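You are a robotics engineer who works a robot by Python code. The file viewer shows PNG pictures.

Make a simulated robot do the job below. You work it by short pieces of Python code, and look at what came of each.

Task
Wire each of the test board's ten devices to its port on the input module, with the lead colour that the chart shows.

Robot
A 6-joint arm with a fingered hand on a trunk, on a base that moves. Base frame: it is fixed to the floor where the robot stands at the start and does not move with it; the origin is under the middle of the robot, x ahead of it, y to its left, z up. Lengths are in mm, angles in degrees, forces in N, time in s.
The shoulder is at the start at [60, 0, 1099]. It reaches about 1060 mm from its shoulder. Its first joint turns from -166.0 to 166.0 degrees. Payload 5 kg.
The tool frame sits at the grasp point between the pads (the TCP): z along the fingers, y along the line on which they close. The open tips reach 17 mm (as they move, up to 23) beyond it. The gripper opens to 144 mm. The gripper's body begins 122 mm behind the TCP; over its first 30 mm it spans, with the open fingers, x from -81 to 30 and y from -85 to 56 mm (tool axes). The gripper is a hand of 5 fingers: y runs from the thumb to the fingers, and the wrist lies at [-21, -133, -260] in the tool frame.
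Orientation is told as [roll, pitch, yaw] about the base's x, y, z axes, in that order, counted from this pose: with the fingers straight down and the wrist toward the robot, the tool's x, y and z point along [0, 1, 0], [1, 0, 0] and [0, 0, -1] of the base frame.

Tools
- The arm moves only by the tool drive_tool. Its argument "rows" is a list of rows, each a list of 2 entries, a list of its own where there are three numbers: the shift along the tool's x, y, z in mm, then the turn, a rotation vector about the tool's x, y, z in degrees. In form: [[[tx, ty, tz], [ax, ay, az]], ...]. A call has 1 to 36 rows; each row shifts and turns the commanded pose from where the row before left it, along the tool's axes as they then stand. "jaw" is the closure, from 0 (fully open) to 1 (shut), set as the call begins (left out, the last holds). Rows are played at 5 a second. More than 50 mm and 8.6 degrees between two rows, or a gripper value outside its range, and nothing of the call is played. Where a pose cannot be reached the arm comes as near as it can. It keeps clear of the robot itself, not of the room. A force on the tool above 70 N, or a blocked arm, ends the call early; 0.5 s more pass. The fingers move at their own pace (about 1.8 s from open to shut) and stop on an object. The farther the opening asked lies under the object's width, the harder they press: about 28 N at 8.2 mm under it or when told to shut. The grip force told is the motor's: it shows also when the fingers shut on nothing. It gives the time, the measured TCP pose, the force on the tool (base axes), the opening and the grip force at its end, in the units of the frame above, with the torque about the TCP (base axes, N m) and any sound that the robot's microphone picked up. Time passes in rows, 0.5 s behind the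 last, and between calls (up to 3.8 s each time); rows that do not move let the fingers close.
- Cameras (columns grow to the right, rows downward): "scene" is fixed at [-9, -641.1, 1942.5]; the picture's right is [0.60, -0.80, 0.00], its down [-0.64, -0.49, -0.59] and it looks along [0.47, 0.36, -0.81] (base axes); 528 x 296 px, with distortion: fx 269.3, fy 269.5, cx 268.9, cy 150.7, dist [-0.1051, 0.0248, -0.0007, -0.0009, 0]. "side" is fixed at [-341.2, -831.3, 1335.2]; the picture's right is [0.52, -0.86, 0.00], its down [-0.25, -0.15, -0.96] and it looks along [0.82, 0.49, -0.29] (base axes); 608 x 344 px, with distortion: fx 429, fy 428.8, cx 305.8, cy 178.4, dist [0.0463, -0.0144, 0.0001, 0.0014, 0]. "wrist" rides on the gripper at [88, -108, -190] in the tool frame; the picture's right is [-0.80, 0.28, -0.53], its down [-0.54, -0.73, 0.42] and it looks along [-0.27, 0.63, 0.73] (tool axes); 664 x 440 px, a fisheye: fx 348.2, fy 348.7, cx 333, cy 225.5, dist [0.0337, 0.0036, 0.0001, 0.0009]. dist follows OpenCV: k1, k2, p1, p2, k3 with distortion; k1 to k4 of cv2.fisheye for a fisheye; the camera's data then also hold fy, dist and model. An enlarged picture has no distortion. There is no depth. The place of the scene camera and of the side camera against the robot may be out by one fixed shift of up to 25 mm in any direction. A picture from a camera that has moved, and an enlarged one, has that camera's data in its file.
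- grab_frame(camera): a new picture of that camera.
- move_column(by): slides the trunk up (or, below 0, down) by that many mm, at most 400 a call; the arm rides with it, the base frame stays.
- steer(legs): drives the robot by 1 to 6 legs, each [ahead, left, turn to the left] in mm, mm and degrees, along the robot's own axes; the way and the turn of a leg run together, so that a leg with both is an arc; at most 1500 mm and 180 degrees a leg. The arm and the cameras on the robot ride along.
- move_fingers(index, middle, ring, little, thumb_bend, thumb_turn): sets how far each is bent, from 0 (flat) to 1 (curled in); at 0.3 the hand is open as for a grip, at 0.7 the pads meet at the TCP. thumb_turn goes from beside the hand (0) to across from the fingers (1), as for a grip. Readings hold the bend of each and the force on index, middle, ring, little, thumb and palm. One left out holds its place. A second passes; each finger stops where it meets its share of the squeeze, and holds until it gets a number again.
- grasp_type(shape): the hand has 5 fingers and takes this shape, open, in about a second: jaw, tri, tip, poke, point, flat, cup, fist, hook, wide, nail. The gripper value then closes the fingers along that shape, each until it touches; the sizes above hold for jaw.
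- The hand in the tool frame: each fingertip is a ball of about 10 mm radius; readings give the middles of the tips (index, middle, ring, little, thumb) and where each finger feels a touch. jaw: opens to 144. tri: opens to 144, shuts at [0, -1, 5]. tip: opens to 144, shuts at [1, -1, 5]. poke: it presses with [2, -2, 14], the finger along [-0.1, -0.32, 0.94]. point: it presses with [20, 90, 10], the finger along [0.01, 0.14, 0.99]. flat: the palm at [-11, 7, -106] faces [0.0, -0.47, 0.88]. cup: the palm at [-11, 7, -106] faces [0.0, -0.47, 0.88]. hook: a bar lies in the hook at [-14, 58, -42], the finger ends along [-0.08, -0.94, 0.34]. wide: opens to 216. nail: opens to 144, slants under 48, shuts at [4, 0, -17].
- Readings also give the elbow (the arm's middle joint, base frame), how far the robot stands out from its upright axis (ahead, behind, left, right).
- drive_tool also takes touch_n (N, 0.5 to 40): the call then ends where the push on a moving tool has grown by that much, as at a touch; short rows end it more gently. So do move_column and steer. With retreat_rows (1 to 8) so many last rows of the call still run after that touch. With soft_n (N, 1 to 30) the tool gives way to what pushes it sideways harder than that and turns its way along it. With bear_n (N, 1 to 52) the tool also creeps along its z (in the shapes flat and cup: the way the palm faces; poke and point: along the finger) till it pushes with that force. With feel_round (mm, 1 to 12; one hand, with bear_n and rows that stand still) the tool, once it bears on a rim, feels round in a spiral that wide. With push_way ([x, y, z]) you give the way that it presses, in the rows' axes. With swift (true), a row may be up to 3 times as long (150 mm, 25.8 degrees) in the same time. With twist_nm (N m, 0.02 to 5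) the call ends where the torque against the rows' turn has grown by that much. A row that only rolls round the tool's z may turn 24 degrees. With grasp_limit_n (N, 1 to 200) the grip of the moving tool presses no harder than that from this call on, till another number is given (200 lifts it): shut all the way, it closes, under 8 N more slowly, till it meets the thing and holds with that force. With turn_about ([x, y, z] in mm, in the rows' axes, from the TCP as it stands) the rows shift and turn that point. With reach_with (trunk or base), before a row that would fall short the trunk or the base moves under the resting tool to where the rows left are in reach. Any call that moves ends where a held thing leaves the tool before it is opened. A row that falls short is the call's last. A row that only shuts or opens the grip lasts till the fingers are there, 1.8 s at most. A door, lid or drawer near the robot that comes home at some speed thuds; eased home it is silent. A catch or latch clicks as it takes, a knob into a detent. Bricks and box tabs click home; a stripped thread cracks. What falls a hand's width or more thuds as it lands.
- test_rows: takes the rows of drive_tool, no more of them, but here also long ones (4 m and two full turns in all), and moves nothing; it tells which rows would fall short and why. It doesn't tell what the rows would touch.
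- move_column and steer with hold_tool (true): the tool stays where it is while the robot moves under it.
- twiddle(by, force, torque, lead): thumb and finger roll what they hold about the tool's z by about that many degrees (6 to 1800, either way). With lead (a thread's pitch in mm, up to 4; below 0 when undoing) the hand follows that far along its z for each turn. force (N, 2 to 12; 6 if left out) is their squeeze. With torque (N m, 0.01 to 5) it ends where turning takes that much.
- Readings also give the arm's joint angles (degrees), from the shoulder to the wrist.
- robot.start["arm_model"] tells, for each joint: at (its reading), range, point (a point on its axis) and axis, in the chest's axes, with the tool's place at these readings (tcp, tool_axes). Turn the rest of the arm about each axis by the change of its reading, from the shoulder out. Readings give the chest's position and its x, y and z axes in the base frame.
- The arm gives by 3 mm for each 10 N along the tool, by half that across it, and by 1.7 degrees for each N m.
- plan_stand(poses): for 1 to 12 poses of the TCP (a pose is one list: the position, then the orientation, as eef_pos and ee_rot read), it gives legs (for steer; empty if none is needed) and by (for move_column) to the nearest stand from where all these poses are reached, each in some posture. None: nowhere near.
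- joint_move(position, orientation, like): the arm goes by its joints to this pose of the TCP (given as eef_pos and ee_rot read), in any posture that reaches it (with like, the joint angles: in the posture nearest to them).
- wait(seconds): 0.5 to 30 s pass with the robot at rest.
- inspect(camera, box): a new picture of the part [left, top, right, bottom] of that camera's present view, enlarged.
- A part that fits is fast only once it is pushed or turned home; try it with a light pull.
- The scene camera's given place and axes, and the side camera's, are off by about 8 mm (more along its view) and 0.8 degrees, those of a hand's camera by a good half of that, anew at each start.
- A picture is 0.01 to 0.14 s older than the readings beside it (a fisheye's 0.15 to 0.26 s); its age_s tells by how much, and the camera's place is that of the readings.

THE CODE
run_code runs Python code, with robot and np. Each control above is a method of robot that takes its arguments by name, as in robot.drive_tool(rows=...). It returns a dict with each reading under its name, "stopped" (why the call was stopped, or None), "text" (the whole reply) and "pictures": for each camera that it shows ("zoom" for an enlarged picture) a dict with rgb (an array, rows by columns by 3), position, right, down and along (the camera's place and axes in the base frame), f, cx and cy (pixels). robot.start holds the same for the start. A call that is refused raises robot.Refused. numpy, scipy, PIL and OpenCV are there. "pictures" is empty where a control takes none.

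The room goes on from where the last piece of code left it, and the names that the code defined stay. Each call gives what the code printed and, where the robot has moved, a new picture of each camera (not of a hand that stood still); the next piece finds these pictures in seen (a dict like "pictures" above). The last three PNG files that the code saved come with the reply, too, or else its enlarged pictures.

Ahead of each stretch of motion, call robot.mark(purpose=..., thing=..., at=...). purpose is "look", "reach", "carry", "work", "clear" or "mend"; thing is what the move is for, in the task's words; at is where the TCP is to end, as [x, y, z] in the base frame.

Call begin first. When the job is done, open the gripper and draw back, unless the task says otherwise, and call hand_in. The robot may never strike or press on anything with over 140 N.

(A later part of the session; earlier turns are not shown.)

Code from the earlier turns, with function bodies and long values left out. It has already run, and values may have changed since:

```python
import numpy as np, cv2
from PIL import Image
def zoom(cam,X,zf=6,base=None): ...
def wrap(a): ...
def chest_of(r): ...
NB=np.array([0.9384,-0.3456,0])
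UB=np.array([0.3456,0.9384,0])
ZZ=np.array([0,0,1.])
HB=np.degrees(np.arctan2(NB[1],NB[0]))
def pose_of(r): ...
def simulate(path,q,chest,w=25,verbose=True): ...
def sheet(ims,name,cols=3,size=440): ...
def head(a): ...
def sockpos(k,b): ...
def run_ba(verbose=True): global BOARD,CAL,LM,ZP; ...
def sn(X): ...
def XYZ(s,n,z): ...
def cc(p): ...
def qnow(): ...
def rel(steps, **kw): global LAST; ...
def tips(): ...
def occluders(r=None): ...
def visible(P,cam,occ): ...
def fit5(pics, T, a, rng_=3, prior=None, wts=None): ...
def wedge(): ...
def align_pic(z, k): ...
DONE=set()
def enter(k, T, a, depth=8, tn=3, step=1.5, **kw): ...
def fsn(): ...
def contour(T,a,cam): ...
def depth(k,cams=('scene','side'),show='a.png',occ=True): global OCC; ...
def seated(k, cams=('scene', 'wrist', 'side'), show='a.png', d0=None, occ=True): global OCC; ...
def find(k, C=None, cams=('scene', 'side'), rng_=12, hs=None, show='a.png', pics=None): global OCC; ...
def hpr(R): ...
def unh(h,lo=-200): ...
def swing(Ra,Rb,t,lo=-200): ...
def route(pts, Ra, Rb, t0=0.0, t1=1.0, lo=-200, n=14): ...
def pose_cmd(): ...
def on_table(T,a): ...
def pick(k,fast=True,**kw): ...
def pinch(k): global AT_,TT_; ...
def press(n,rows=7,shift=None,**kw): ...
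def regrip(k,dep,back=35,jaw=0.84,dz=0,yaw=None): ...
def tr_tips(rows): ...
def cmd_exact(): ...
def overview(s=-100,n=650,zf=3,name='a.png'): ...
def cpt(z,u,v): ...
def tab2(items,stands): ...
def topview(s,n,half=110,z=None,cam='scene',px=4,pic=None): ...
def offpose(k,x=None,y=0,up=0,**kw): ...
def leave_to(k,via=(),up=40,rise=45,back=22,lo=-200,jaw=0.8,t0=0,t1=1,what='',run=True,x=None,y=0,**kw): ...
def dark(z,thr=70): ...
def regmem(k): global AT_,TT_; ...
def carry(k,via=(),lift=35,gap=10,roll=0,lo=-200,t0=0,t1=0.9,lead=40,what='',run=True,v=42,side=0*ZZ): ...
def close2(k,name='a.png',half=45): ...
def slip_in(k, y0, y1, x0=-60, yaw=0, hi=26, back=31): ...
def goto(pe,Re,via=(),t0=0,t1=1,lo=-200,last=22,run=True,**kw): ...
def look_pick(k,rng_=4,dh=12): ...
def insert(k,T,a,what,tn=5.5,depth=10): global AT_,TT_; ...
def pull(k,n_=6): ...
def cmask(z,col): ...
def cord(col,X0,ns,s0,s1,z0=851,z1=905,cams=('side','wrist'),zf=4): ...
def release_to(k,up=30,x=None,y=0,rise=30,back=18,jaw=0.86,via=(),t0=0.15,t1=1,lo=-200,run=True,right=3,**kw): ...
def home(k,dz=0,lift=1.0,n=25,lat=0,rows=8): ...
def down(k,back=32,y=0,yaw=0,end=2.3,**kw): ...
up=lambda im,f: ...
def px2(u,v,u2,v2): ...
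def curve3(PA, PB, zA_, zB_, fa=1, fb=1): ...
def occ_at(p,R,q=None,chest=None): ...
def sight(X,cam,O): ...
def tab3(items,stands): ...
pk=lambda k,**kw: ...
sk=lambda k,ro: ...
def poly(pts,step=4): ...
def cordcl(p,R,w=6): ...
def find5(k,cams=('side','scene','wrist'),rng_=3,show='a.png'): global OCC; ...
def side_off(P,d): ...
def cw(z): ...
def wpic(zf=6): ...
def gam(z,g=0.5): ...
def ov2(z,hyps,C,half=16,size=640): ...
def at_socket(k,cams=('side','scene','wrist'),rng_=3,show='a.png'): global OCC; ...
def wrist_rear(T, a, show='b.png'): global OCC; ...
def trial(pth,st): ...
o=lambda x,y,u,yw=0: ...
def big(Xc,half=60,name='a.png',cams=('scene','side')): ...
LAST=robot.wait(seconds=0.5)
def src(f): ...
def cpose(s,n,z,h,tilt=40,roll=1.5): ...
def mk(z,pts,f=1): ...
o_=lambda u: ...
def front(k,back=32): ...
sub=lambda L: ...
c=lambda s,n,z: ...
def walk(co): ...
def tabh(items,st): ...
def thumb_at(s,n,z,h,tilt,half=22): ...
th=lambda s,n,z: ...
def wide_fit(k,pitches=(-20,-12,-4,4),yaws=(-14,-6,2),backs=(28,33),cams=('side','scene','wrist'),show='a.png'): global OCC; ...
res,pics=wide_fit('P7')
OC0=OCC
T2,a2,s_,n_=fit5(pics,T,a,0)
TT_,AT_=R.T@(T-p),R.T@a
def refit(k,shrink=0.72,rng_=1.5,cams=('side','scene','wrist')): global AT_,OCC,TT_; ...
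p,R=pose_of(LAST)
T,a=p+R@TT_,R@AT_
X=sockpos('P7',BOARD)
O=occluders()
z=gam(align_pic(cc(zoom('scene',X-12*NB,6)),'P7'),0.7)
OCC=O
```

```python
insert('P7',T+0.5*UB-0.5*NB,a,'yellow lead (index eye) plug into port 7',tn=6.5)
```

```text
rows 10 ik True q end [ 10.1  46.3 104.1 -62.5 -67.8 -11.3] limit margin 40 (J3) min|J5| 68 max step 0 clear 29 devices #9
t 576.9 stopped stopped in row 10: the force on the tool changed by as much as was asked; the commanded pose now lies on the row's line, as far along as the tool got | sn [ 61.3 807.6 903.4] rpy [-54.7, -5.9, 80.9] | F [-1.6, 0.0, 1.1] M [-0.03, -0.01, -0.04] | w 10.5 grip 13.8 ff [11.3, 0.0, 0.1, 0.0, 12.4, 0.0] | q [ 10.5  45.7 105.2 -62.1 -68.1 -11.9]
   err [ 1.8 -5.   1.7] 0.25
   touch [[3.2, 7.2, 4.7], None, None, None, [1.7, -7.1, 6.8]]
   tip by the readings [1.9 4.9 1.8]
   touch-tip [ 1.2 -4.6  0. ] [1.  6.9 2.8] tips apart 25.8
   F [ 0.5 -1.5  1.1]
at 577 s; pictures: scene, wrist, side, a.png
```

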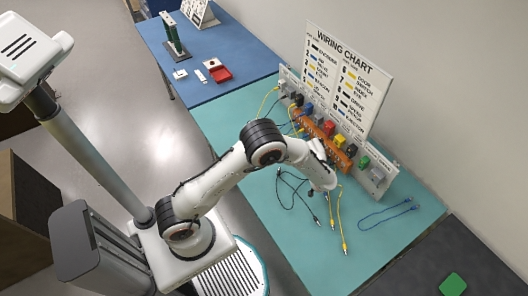

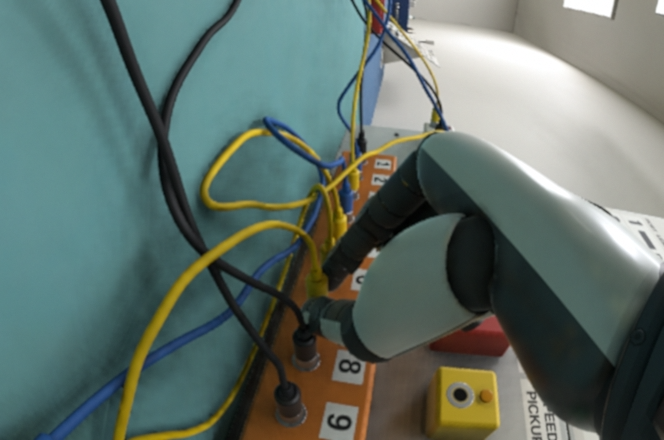

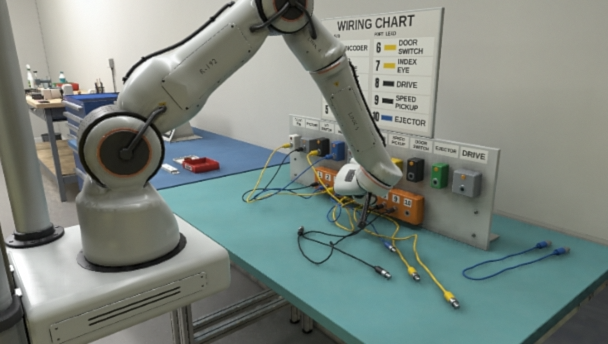

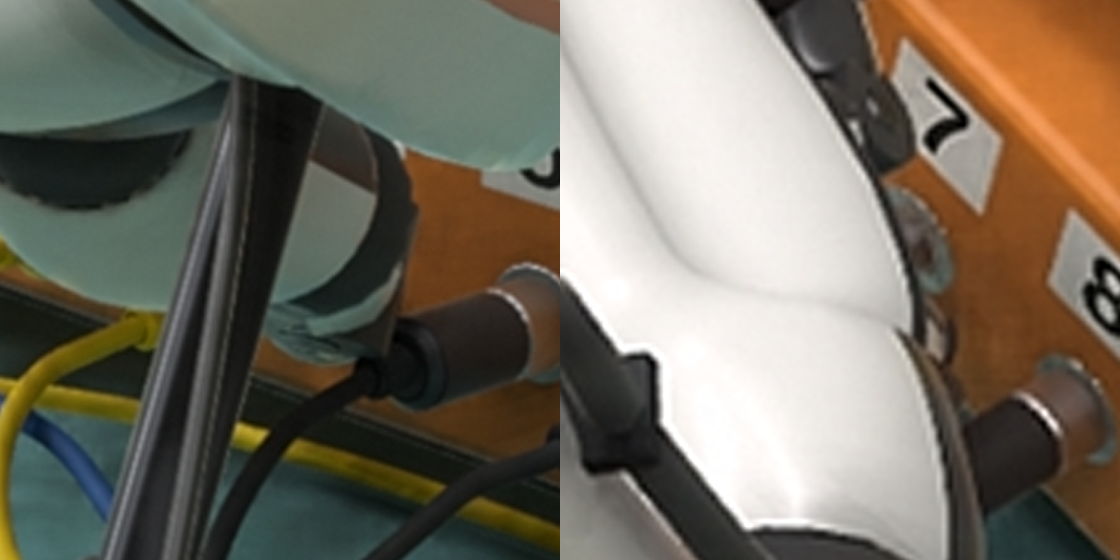

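```python
p,R=pose_of(LAST);X=sockpos('P7',BOARD);O=occluders();OCC=(O[0],O[1]*0.01)
z=gam(align_pic(cc(zoom('scene',X-12*NB,6)),'P7'),0.7);zs=gam(cc(zoom('side',X-12*NB,6)),0.7)
H=[(X+6*NB,NB),(X+0*NB,NB)]
sheet([ov2(z,H[:1],X-4*NB,18,520),ov2(zs,H,X-44*NB,18,520),ov2(gam(wpic(),0.6),H,X-34*NB,22,520)],'a.png',3,520);OCC=O
```

```text
sockets scene [('P7', [0.5, -0.1], 0.5), ('D6', [-0.5, -0.8], 0.79), ('D7', [0.2, 0.0], 0.78)]
at 577 s; pictures: a.png
```

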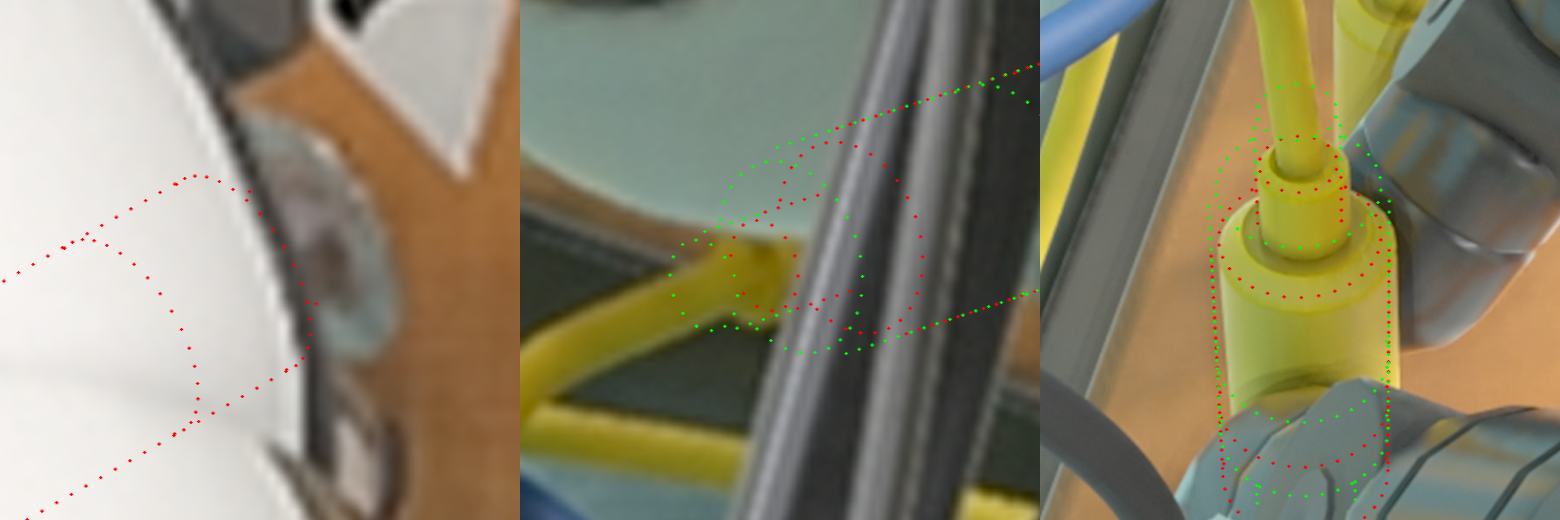

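```python
T=regrip('P7',6,back=34,jaw=0.89,dz=-0.8);wrist_rear(T,NB);close2('P7')
```

```text
shift [-1.7 -7.8 -5.9] yaw -10.668621221651875
rows 5 ik True q end [  6.9  42.6 113.5 -46.3 -62.7 -22.2] limit margin 33 (J3) min|J5| 63 max step 4 clear 35 devices #9
t 578.4 stopped None | sn [ 58.8 800.1 895.3] rpy [-54.4, -5.9, 70.5] | F [0.7, -0.9, 0.2] M [-0.01, -0.04, -0.04] | w 15.8 grip 6.6 ff [4.4, 0.1, 0.1, 0.0, 5.5, 0.0] | q [  7.   42.8 113.  -47.2 -62.6 -21.5]
   err [-0.8  0.3 -2.2] 0.42
   touch [[-0.8, 7.2, 3.2], None, None, None, [-0.7, -7.4, 2.9]]
   tips [ 1.9 14.4  4.4] [  0.8 -16.4   3.8] height [42.8 40.9]
   wrist: plug axis against pinch: right -0.5 up 2.1 (score 0.76; 0 is centred)
at 578 s; pictures: scene, wrist, side, b.png, a.png
```

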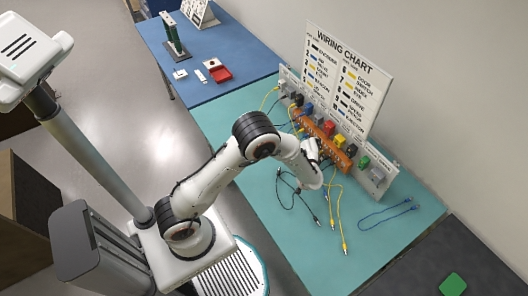

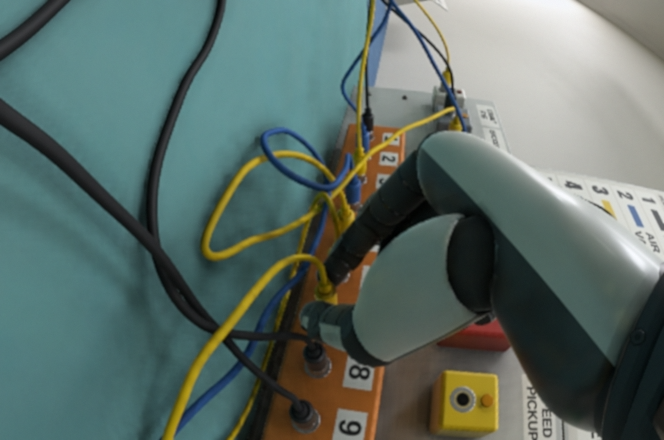

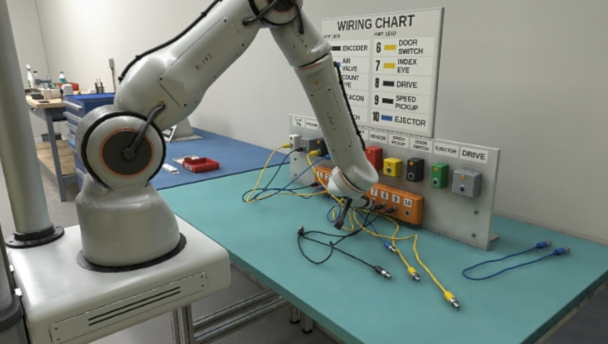

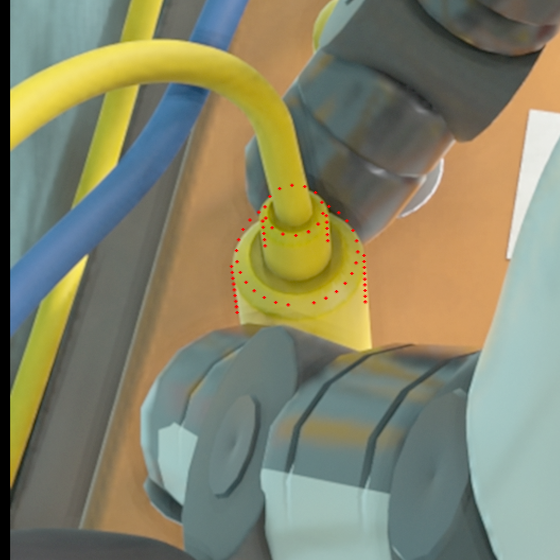

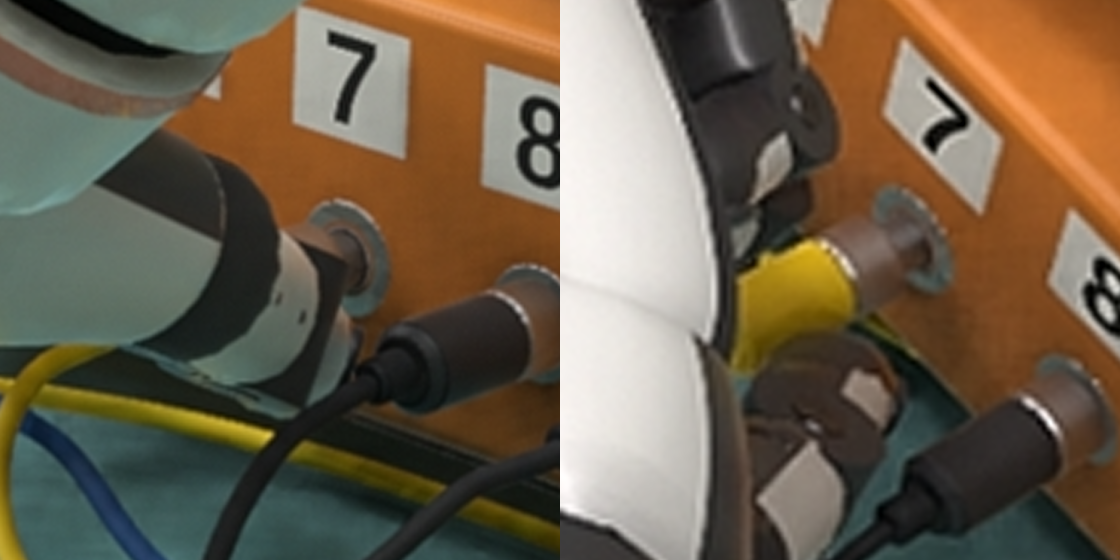

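```python
rel([0.3*ZZ,1.0*ZZ,0.7*ZZ],jaw=0.86);tips();wrist_rear(T,NB);close2('P7')
```

```text
t 579.9 stopped None | sn [ 58.8 799.4 898.2] rpy [-54.4, -5.9, 70.6] | F [-1.3, -1.4, 0.0] M [0.03, -0.02, -0.01] | w 21.1 grip 0.1 ff [1.1, 0.0, 0.0, 0.1, 0.0, 0.1] | q [  7.1  42.6 113.1 -47.4 -62.7 -21.3]
   touch [[1.6, 31.6, 5.5], None, None, None, None]
   tips [ 0.6 19.1  5.8] [ -0.3 -21.5   3.6] height [46.5 44.3]
   wrist: plug axis against pinch: right -0.9 up -0.1 (score 0.74; 0 is centred)
at 580 s; pictures: scene, wrist, side, b.png, a.png
```

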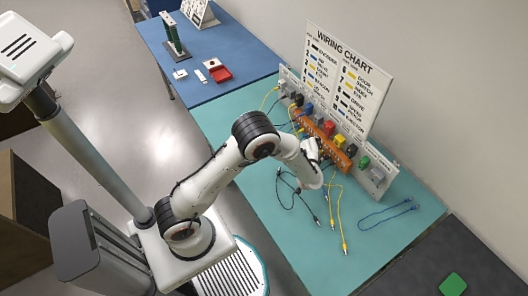

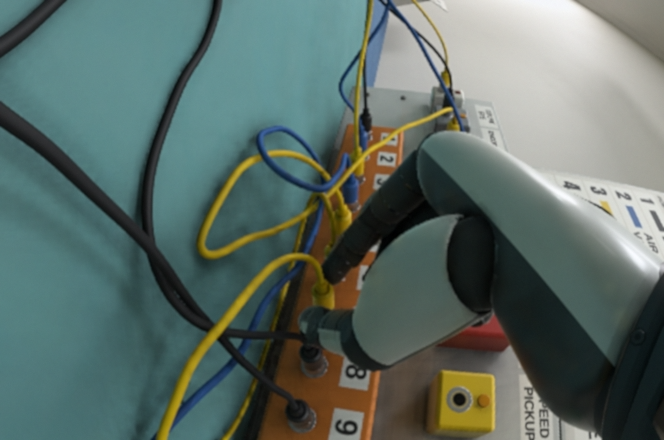

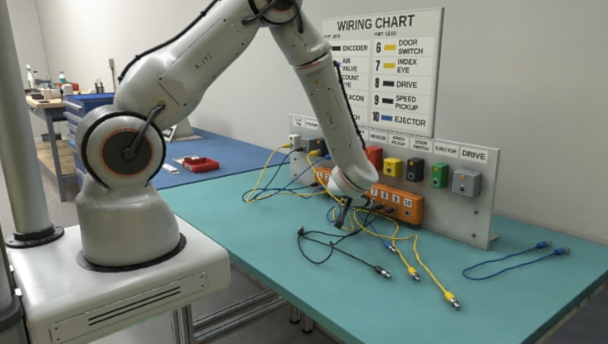

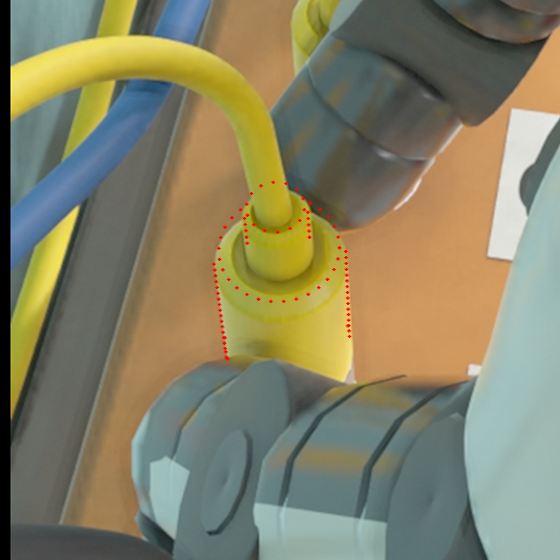

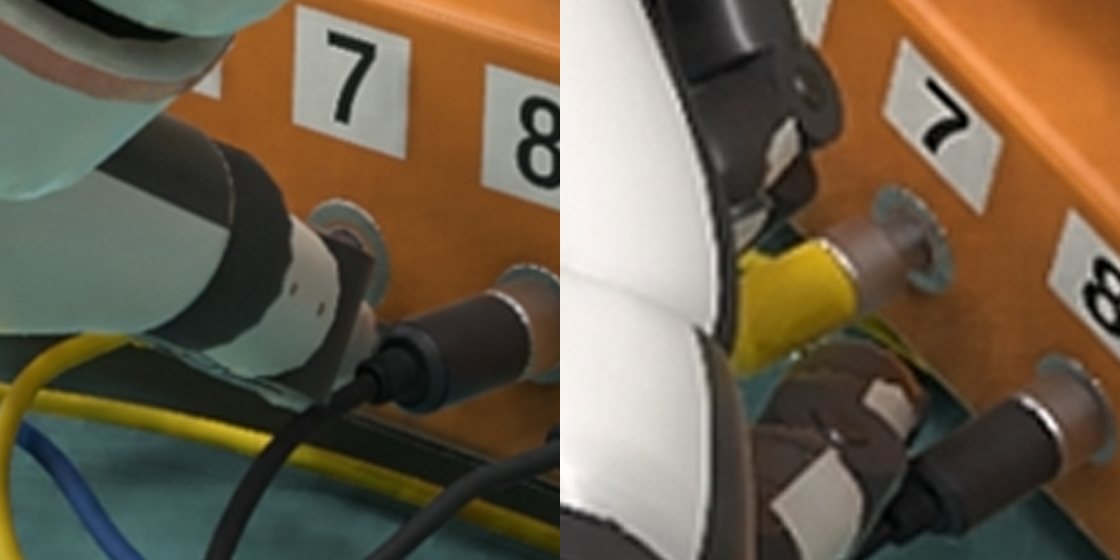

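```python
ok=home('P7',dz=0,lift=2.4,lat=1.2);print(ok,DONE)
```

```text
t 581.4 stopped None | sn [ 58.6 799.7 898. ] rpy [-54.4, -5.9, 70.5] | F [-1.1, -1.2, 0.7] M [-0.03, 0.0, -0.06] | w 9.5 grip 27.9 ff [25.0, 0.0, 0.0, 0.0, 26.4, 0.0] | q [  7.   42.6 113.1 -47.3 -62.5 -21.3]
   touch [[0.5, 6.1, 5.0], None, None, None, [-0.2, -9.3, 3.7]]
   touch-tip [-0.4 -6.   0.1] [-0.4  7.2 -0.3] tips apart 28.6
   F [ 1.5 -0.6  0.7]
t 583.2 stopped None | sn [ 58.3 808.7 899.4] rpy [-53.9, -6.0, 70.6] | F [-24.2, 6.5, -0.8] M [0.0, 0.11, 0.04] | w 9.7 grip 27.6 ff [28.8, 0.0, 0.1, 0.0, 30.9, 0.1] | q [  6.9  43.4 110.9 -49.1 -61.5 -19.3]
    heard snap
   touch [[1.0, 6.0, 5.2], None, None, None, [1.5, -9.1, 3.8]]
   touch-tip [-0.9 -5.9  0.3] [-1.2  8.3 -0.2] tips apart 29.3
   F [  2.1 -25.   -0.8] advance [-0.2  8.9  1.4] heard snap
t 584.7 stopped None | sn [ 58.9 807.5 898.9] rpy [-54.5, -5.9, 70.4] | F [3.6, -0.2, -2.2] M [0.03, 0.0, 0.0] | w 9.3 grip 28.3 ff [25.0, 0.0, 0.1, 0.1, 24.5, 0.1] | q [  7.   42.8 112.2 -47.4 -62.2 -20.9]
   touch [[1.8, 6.2, 4.9], None, None, None, [1.8, -9.9, 5.0]]
   pull [-1.   3.5 -2.2] moved [ 0.5 -1.2 -0.5] HOLDS
True {'P8', 'D4', 'D2', 'P7', 'P6', 'P2', 'P5', 'P9', 'P3', 'P1', 'P4', 'D1', 'D3'}
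at 585 s; pictures: scene, wrist, side, a.png
```

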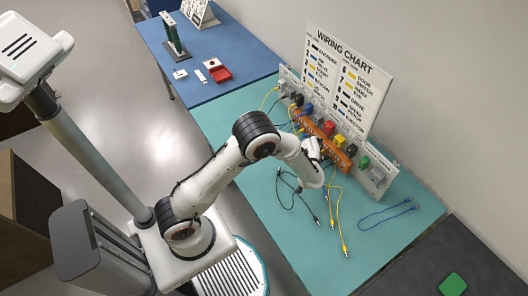

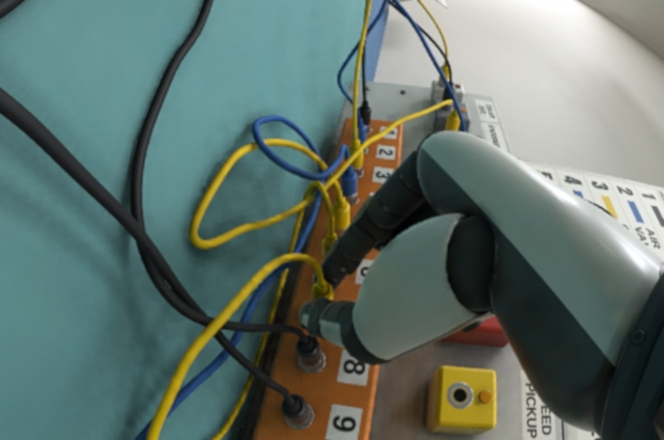

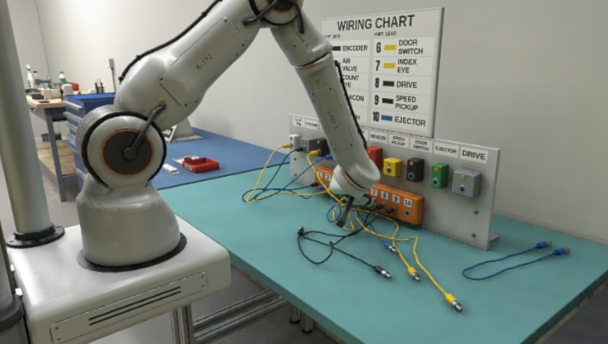

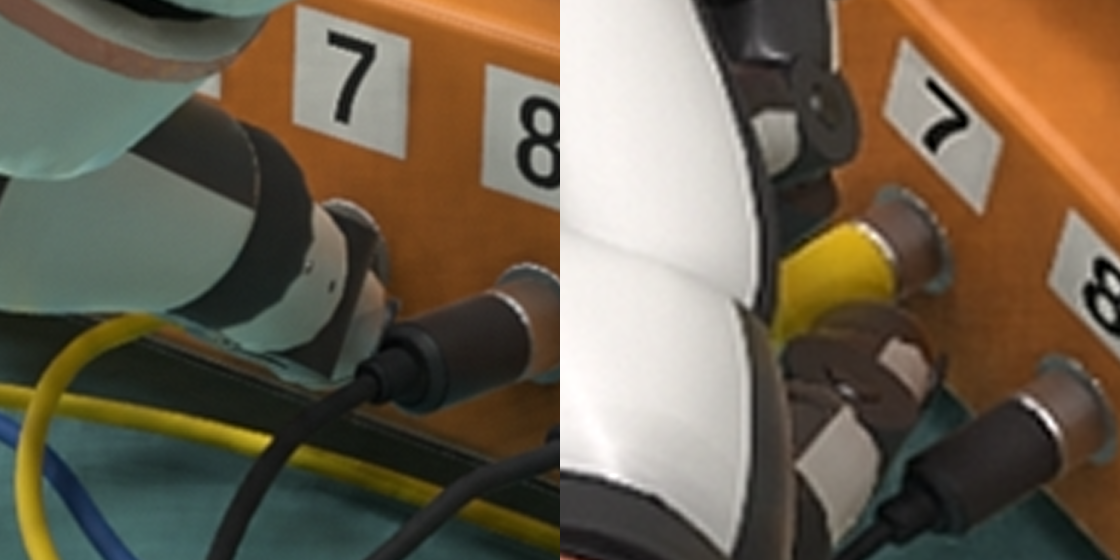

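```python
im,_=topview(300,690,200,px=2.7);Image.fromarray(im).save('a.png')
cr=big(XYZ(225,720,860),85,'b.png')
ims=find('YRa',C=XYZ(445,600,ZP),hs=range(-140,-100,5),rng_=18,show=None)
ims+=find('YXb',C=XYZ(345,650,ZP),hs=range(-140,-100,5),rng_=18,show=None)
ims+=find('BMb',C=XYZ(235,705,ZP),hs=range(-135,-100,5),rng_=12,show=None)
sheet(ims,'c.png',6,280)
```

```text
YRa tip [472.7 598.5 857.4] heading -129.6 score 0.46
  YXb tip [378.5 620.9 857.4] heading -120.4 score 0.57
  BMb tip [263.3 687.9 857.4] heading -109.4 score 0.60
at 585 s; pictures: a.png, b.png, c.png
```

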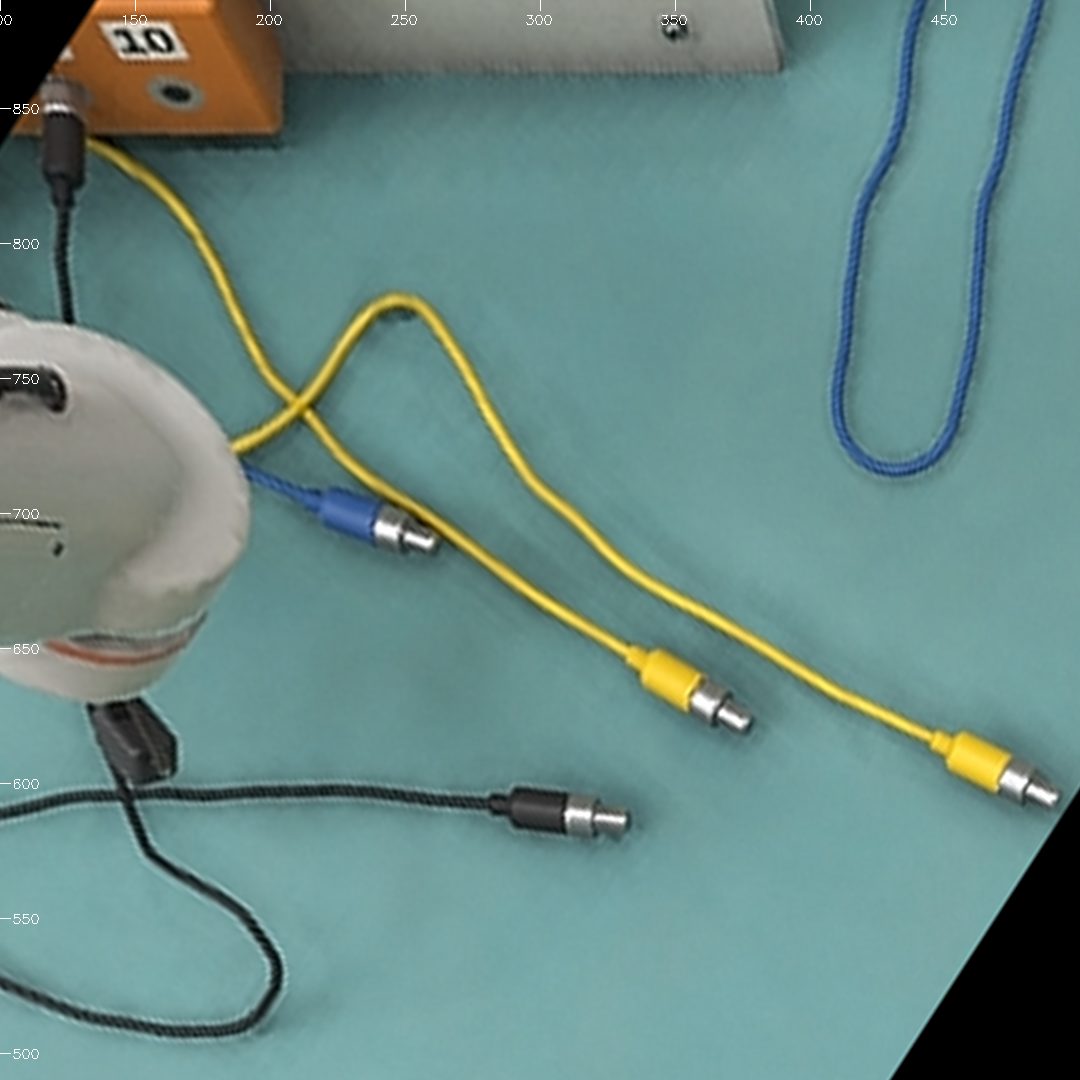

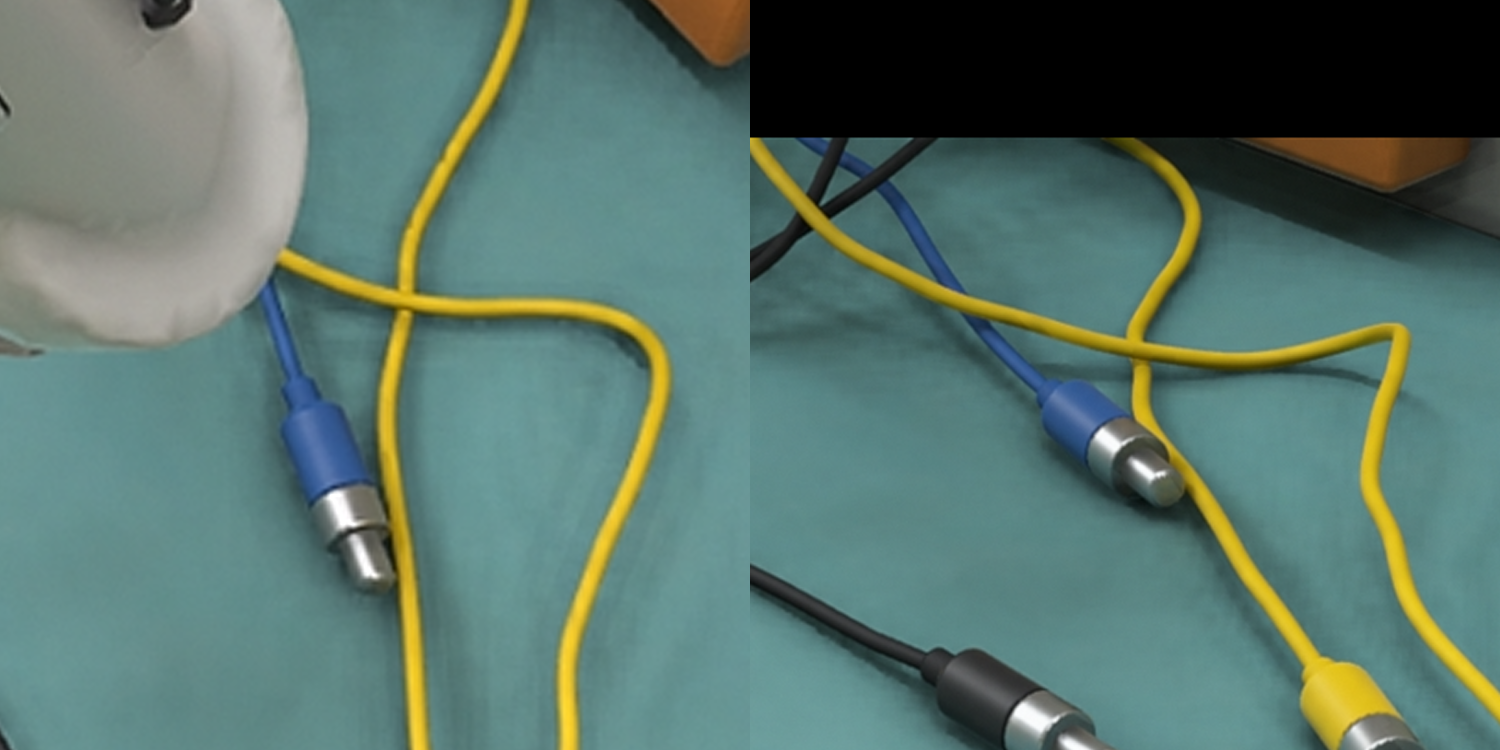

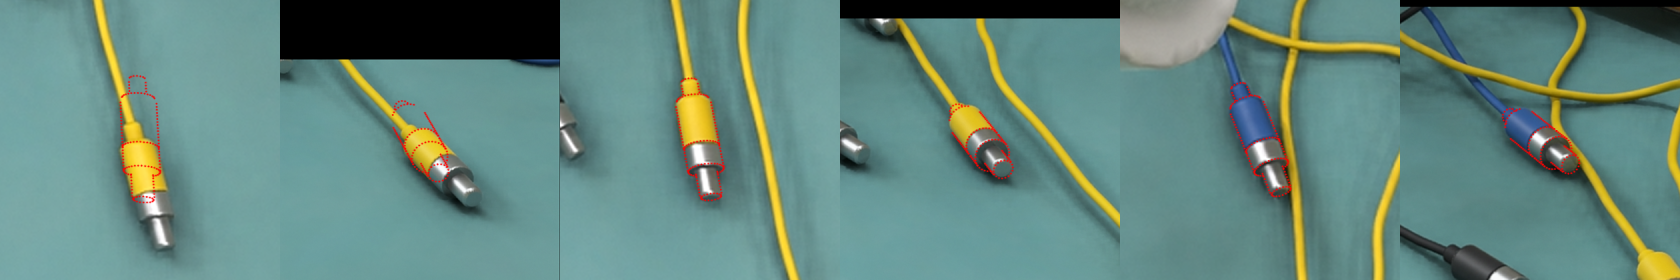

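```python
find('YRa',C=XYZ(470,603,ZP),hs=range(-125,-105,4),rng_=6,show='b.png')
tab3([pk('YRa',yaw=0),pk('YRa',yaw=10),sk('D5',0),sk('D5',10),sk('D5',-10)],[(151,72,1176)])
pth=release_to('YRa',up=26,x=-32,yaw=5,rise=42,right=0,via=[XYZ(190,735,970)],run=False)
inf=simulate(pth,qnow(),chest_of(LAST),12,verbose=False)
if inf['margin'].min()>4:
    release_to('YRa',up=26,x=-32,yaw=5,rise=42,right=0,jaw=0.85,via=[XYZ(190,735,970)])
    look_pick('YRa')
    zA,zB=overview(100,700,3.4,'b.png')
```

```text
YRa tip [493.  593.  857.4] heading -115.9 score 0.57
(151, 72, 1176) YRa[116|92 -66 -68] c24 v242/292 YRa[123|76 -65 -62] c24 v231/288 D5[115|-49 -42 -19] c32 v38/95 D5[115|-44 -55 -13] c33 v50/61 D5[114|-54 -29 -25] c32 v43/127
rows 24 ik True q end [  9.7  39.2 121.7  85.9 -64.6 -68.1] limit margin 6 (J3) min|J5| 56 max step 12 clear 32 devices #8
rows 24 ik True q end [  9.7  39.2 121.7  85.9 -64.6 -68.1] limit margin 6 (J3) min|J5| 56 max step 12 clear 32 devices #8
t 589.8 stopped None | sn [461.2 608.1 888.1] rpy [-54.8, -1.4, -40.5] | F [0.3, 0.0, -0.2] M [0.04, 0.01, -0.03] | w 23.4 grip 0.0 ff [0.1, 0.0, 0.0, 0.1, 0.0, 0.1] | q [  9.9  38.8 122.   85.5 -64.  -68.4]
   err [ 0.8 -0.7 -0.3] 0.29
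  YRa tip [492.7 592.9 857.4] heading -117.3 score 0.54
   pinch centre: 30.7 behind the tip, 0.8 right of the axis, yaw 6.6
at 590 s; pictures: scene, wrist, side, a.png, b.png
```

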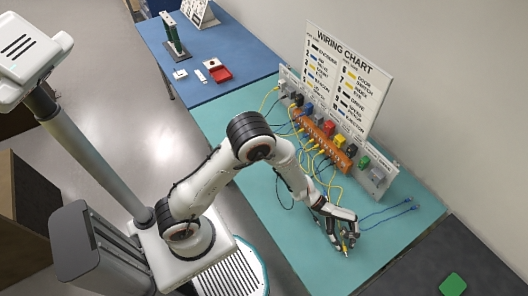

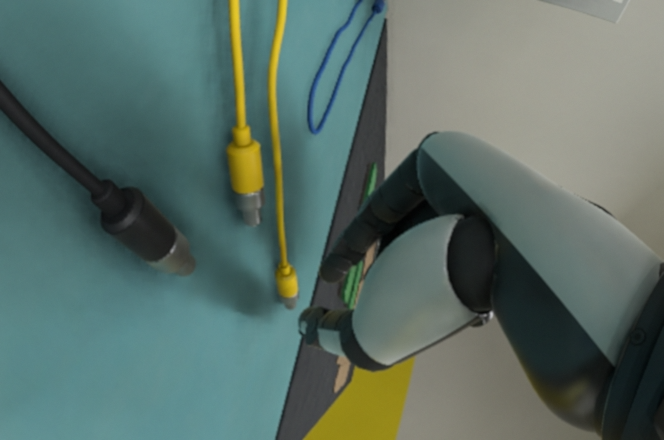

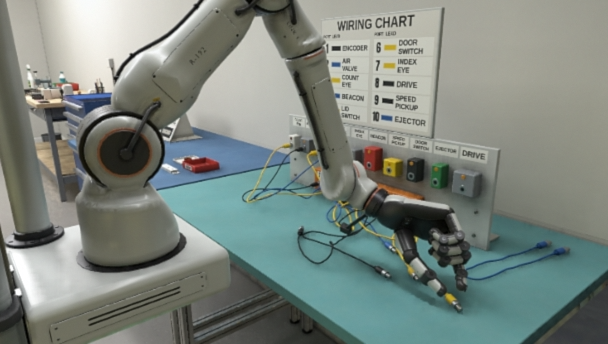

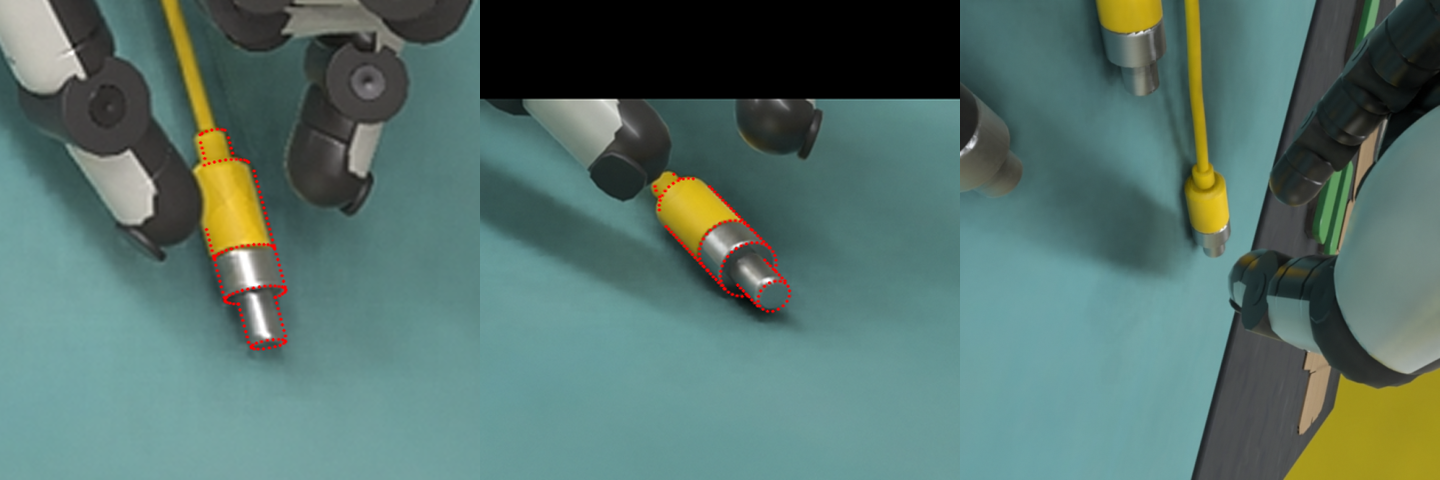

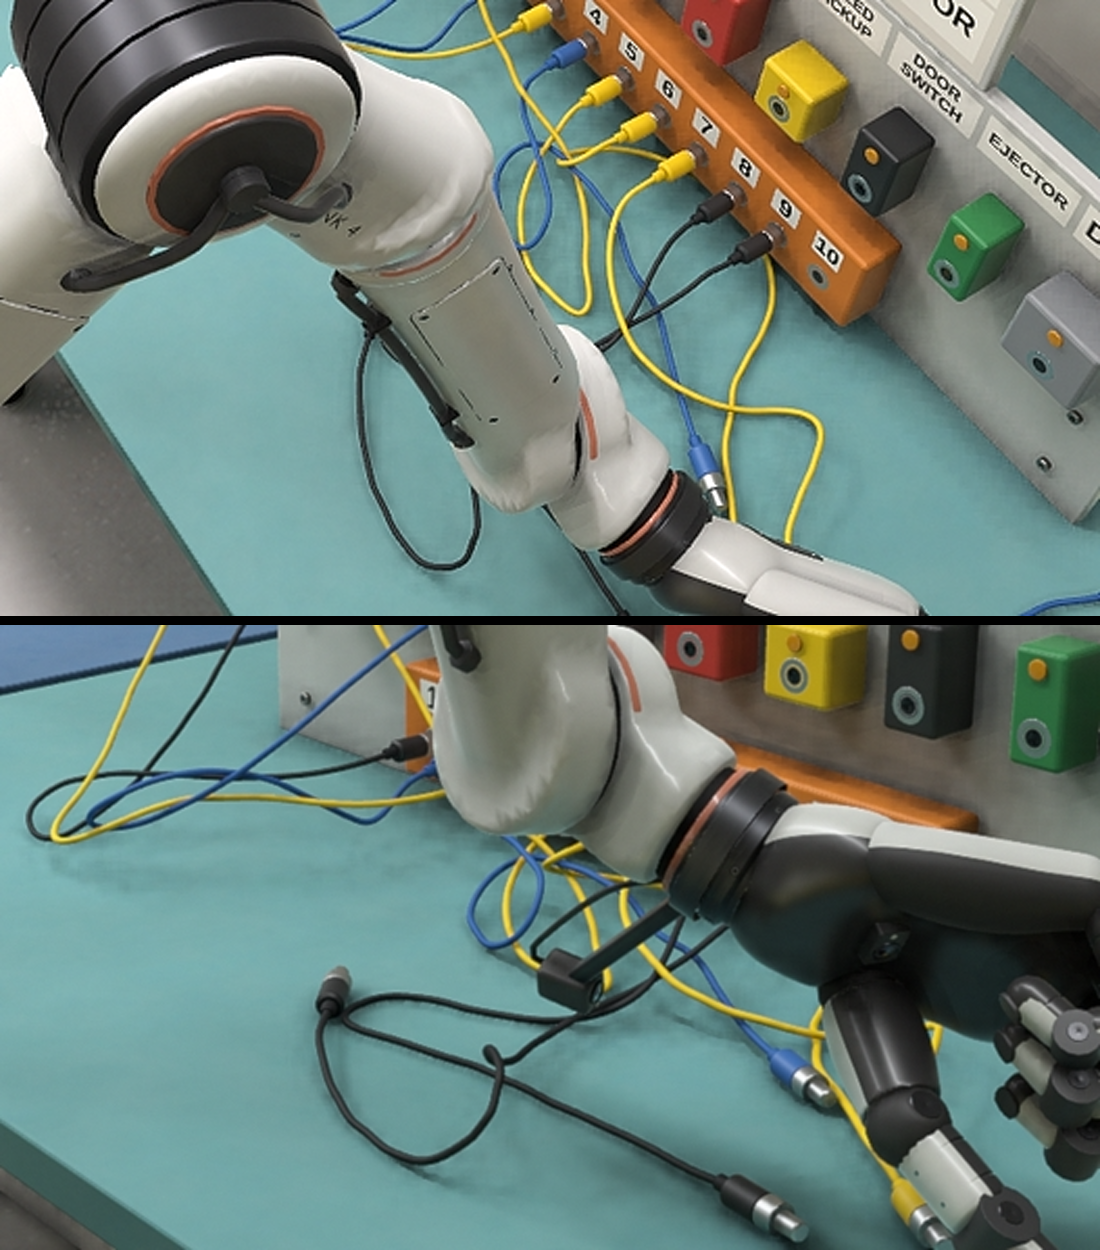

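```python
down('YRa',32,yaw=3)
ok=pinch('YRa');print(ok)
look_pick('YRa');regmem('YRa')
kw=dict(via=[XYZ(380,650,1040),XYZ(270,695,1115),XYZ(70,690,1095)],lift=35,side=6*UB,roll=0,gap=11,lead=40,t0=0.05,t1=0.85,v=44)
pth=carry('D5',run=False,**kw);print(len(pth))
```

```text
rows 6 ik True q end [  9.1  43.8 117.7  90.  -66.2 -67.5] limit margin 25 (J3) min|J5| 64 max step 3 clear 27 table #25
t 591.6 stopped None | sn [460.6 609.6 865. ] rpy [-55.2, -1.5, -44.3] | F [0.6, -0.2, 0.1] M [-0.02, 0.03, 0.0] | w 23.4 grip 0.2 ff [0.0, 0.2, 0.0, 0.0, 0.5, 0.0] | q [  8.9  43.9 117.5  90.7 -66.6 -67.6]
   err [ 0.  -0.1  0.3] 0.32
   touch [None, None, None, None, [4.7, -26.8, 17.7]]
   tips [ 0.9 21.2  6.4] [  0.2 -22.5   3.5] height [11.3 12.4]
t 594.1 stopped None | sn [460.1 609.3 863.6] rpy [-55.4, -1.7, -44.2] | F [0.8, -0.6, 6.9] M [-0.08, 0.06, -0.01] | w 10.6 grip 4.8 ff [7.0, 0.1, 0.0, 0.0, 6.0, 0.0] | q [  8.8  44.3 117.4  90.6 -67.  -67.1]
   touch [[2.6, 10.5, 9.7], None, None, None, [2.6, -8.5, 7.3]]
   tips [ 0.4 15.5  6.4] [ -1.1 -15.8   4. ] height [10.2 11.9]
   touch-tip [ 2.2 -5.   3.3] [3.7 7.3 3.3] tips apart 31.4
True
  YRa tip [492.6 591.1 857.4] heading -115.7 score 0.53
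   pinch centre: 32.9 behind the tip, -2.0 right of the axis, yaw 1.3
   in hand [-16.   -3.3  34. ] [-0.6 -0.   0.8]
rows 25 ik True q end [ -6.6  24.8 119.3 -48.4 -44.5 -21.2] limit margin 6 (J3) min|J5| 20 max step 22 clear 21 table #25
26
at 594 s; pictures: scene, wrist, side, a.png
```

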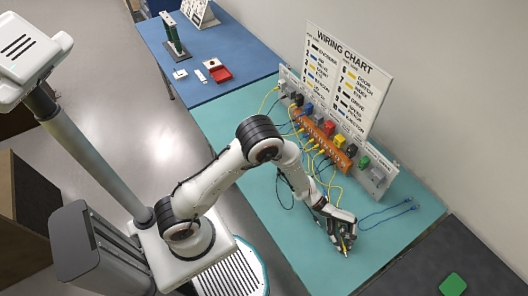

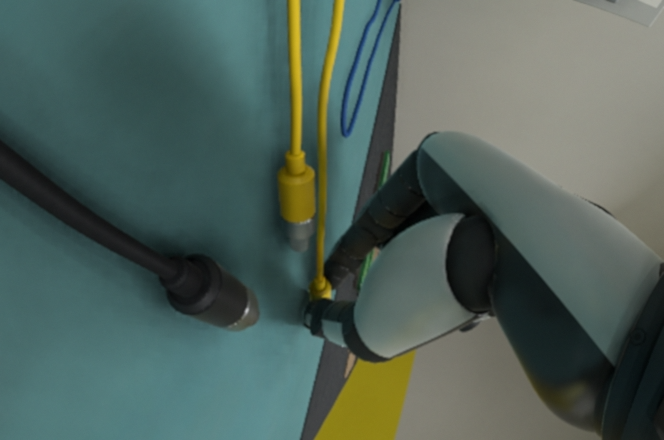

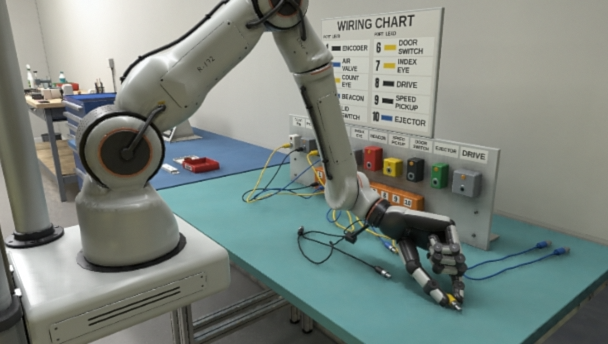

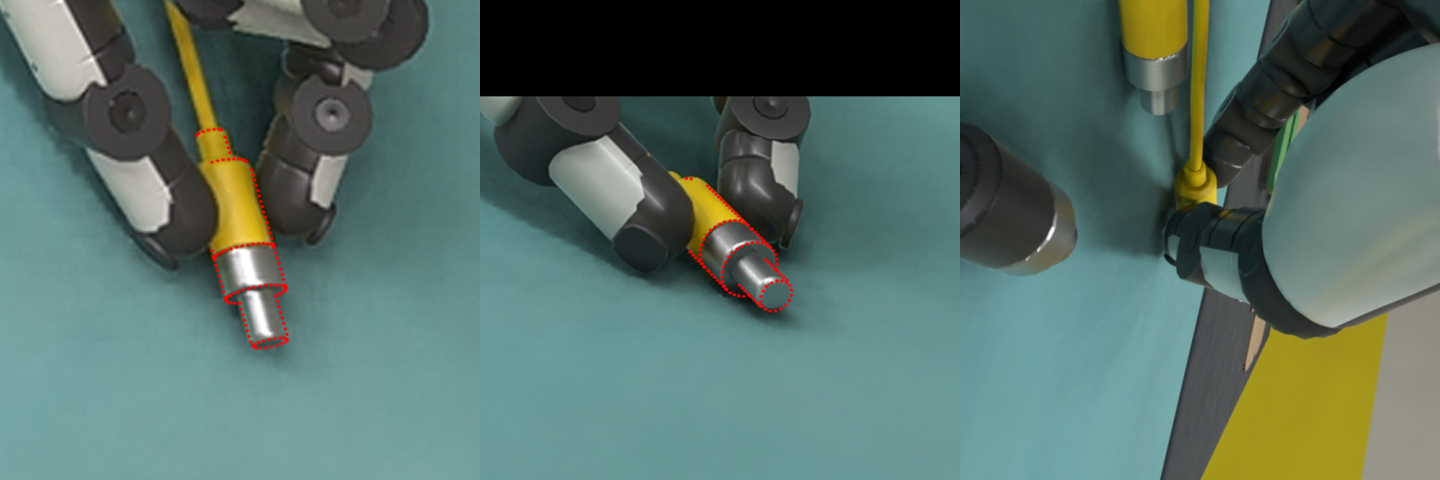

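```python
kw=dict(via=[XYZ(385,655,1030),XYZ(270,700,1095),XYZ(70,700,1080)],lift=35,side=6*UB,roll=7,gap=11,lead=40,t0=0.05,t1=0.8,v=44)
pth=carry('D5',run=False,**kw)
inf=simulate(pth,qnow(),chest_of(LAST),12,verbose=False)
if inf['margin'].min()>4 and inf['step']<22:
    carry('D5',what='yellow lead (port 7) plug to the index eye',**kw);print(fsn())
    T,a=at_socket('D5',rng_=4)
    zA,zB=overview(100,700,3.0,'b.png')
```

```text
rows 26 ik True q end [ -4.1  26.9 119.5 -45.  -53.6 -17. ] limit margin 6 (J3) min|J5| 30 max step 18 clear 21 table #25
rows 26 ik True q end [ -4.1  26.9 119.5 -45.  -53.6 -17. ] limit margin 6 (J3) min|J5| 30 max step 18 clear 21 table #25
t 599.7 stopped None | sn [ -38.   785.  1009.8] rpy [-55.4, -7.2, 71.3] | F [-0.4, -0.3, -0.1] M [0.03, -0.03, -0.01] | w 9.8 grip 14.0 ff [11.7, 0.0, 0.1, 0.0, 11.9, 0.0] | q [ -4.1  26.6 119.4 -45.3 -53.5 -16.4]
   err [0.7 1.6 3.4] 0.33
   touch [[3.3, 7.8, 6.2], None, None, None, [2.0, -6.4, 5.2]]
   touch-tip [ 1.1 -5.9  0.1] [0.8 8.4 1.4] tips apart 28.6
[ 0.4 -0.3 -0.1]
   sockets side [('D5', [0.1, 0.1], 0.53), ('D6', [0.2, 0.1], 0.96)]
   sockets scene [('D5', [0.3, 0.3], 0.49), ('D6', [-0.3, 0.1], 0.78), ('D7', [0.1, 0.1], 0.8)]
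   in hand: tip [-13.7  -1.1  32.4] tilt 56.5 yaw -0.8 pinch 31.4 behind tip, axis off pinch [ 1.9 -0.1  1.3] [0.47, 0.61, 0.81] [33, 64, 72]
   tip minus socket (s,n,z) [ -1.5 -12.2   2.7] axis: right -0.4 up -1.2 deg
at 601 s; pictures: scene, wrist, side, a.png, b.png
```

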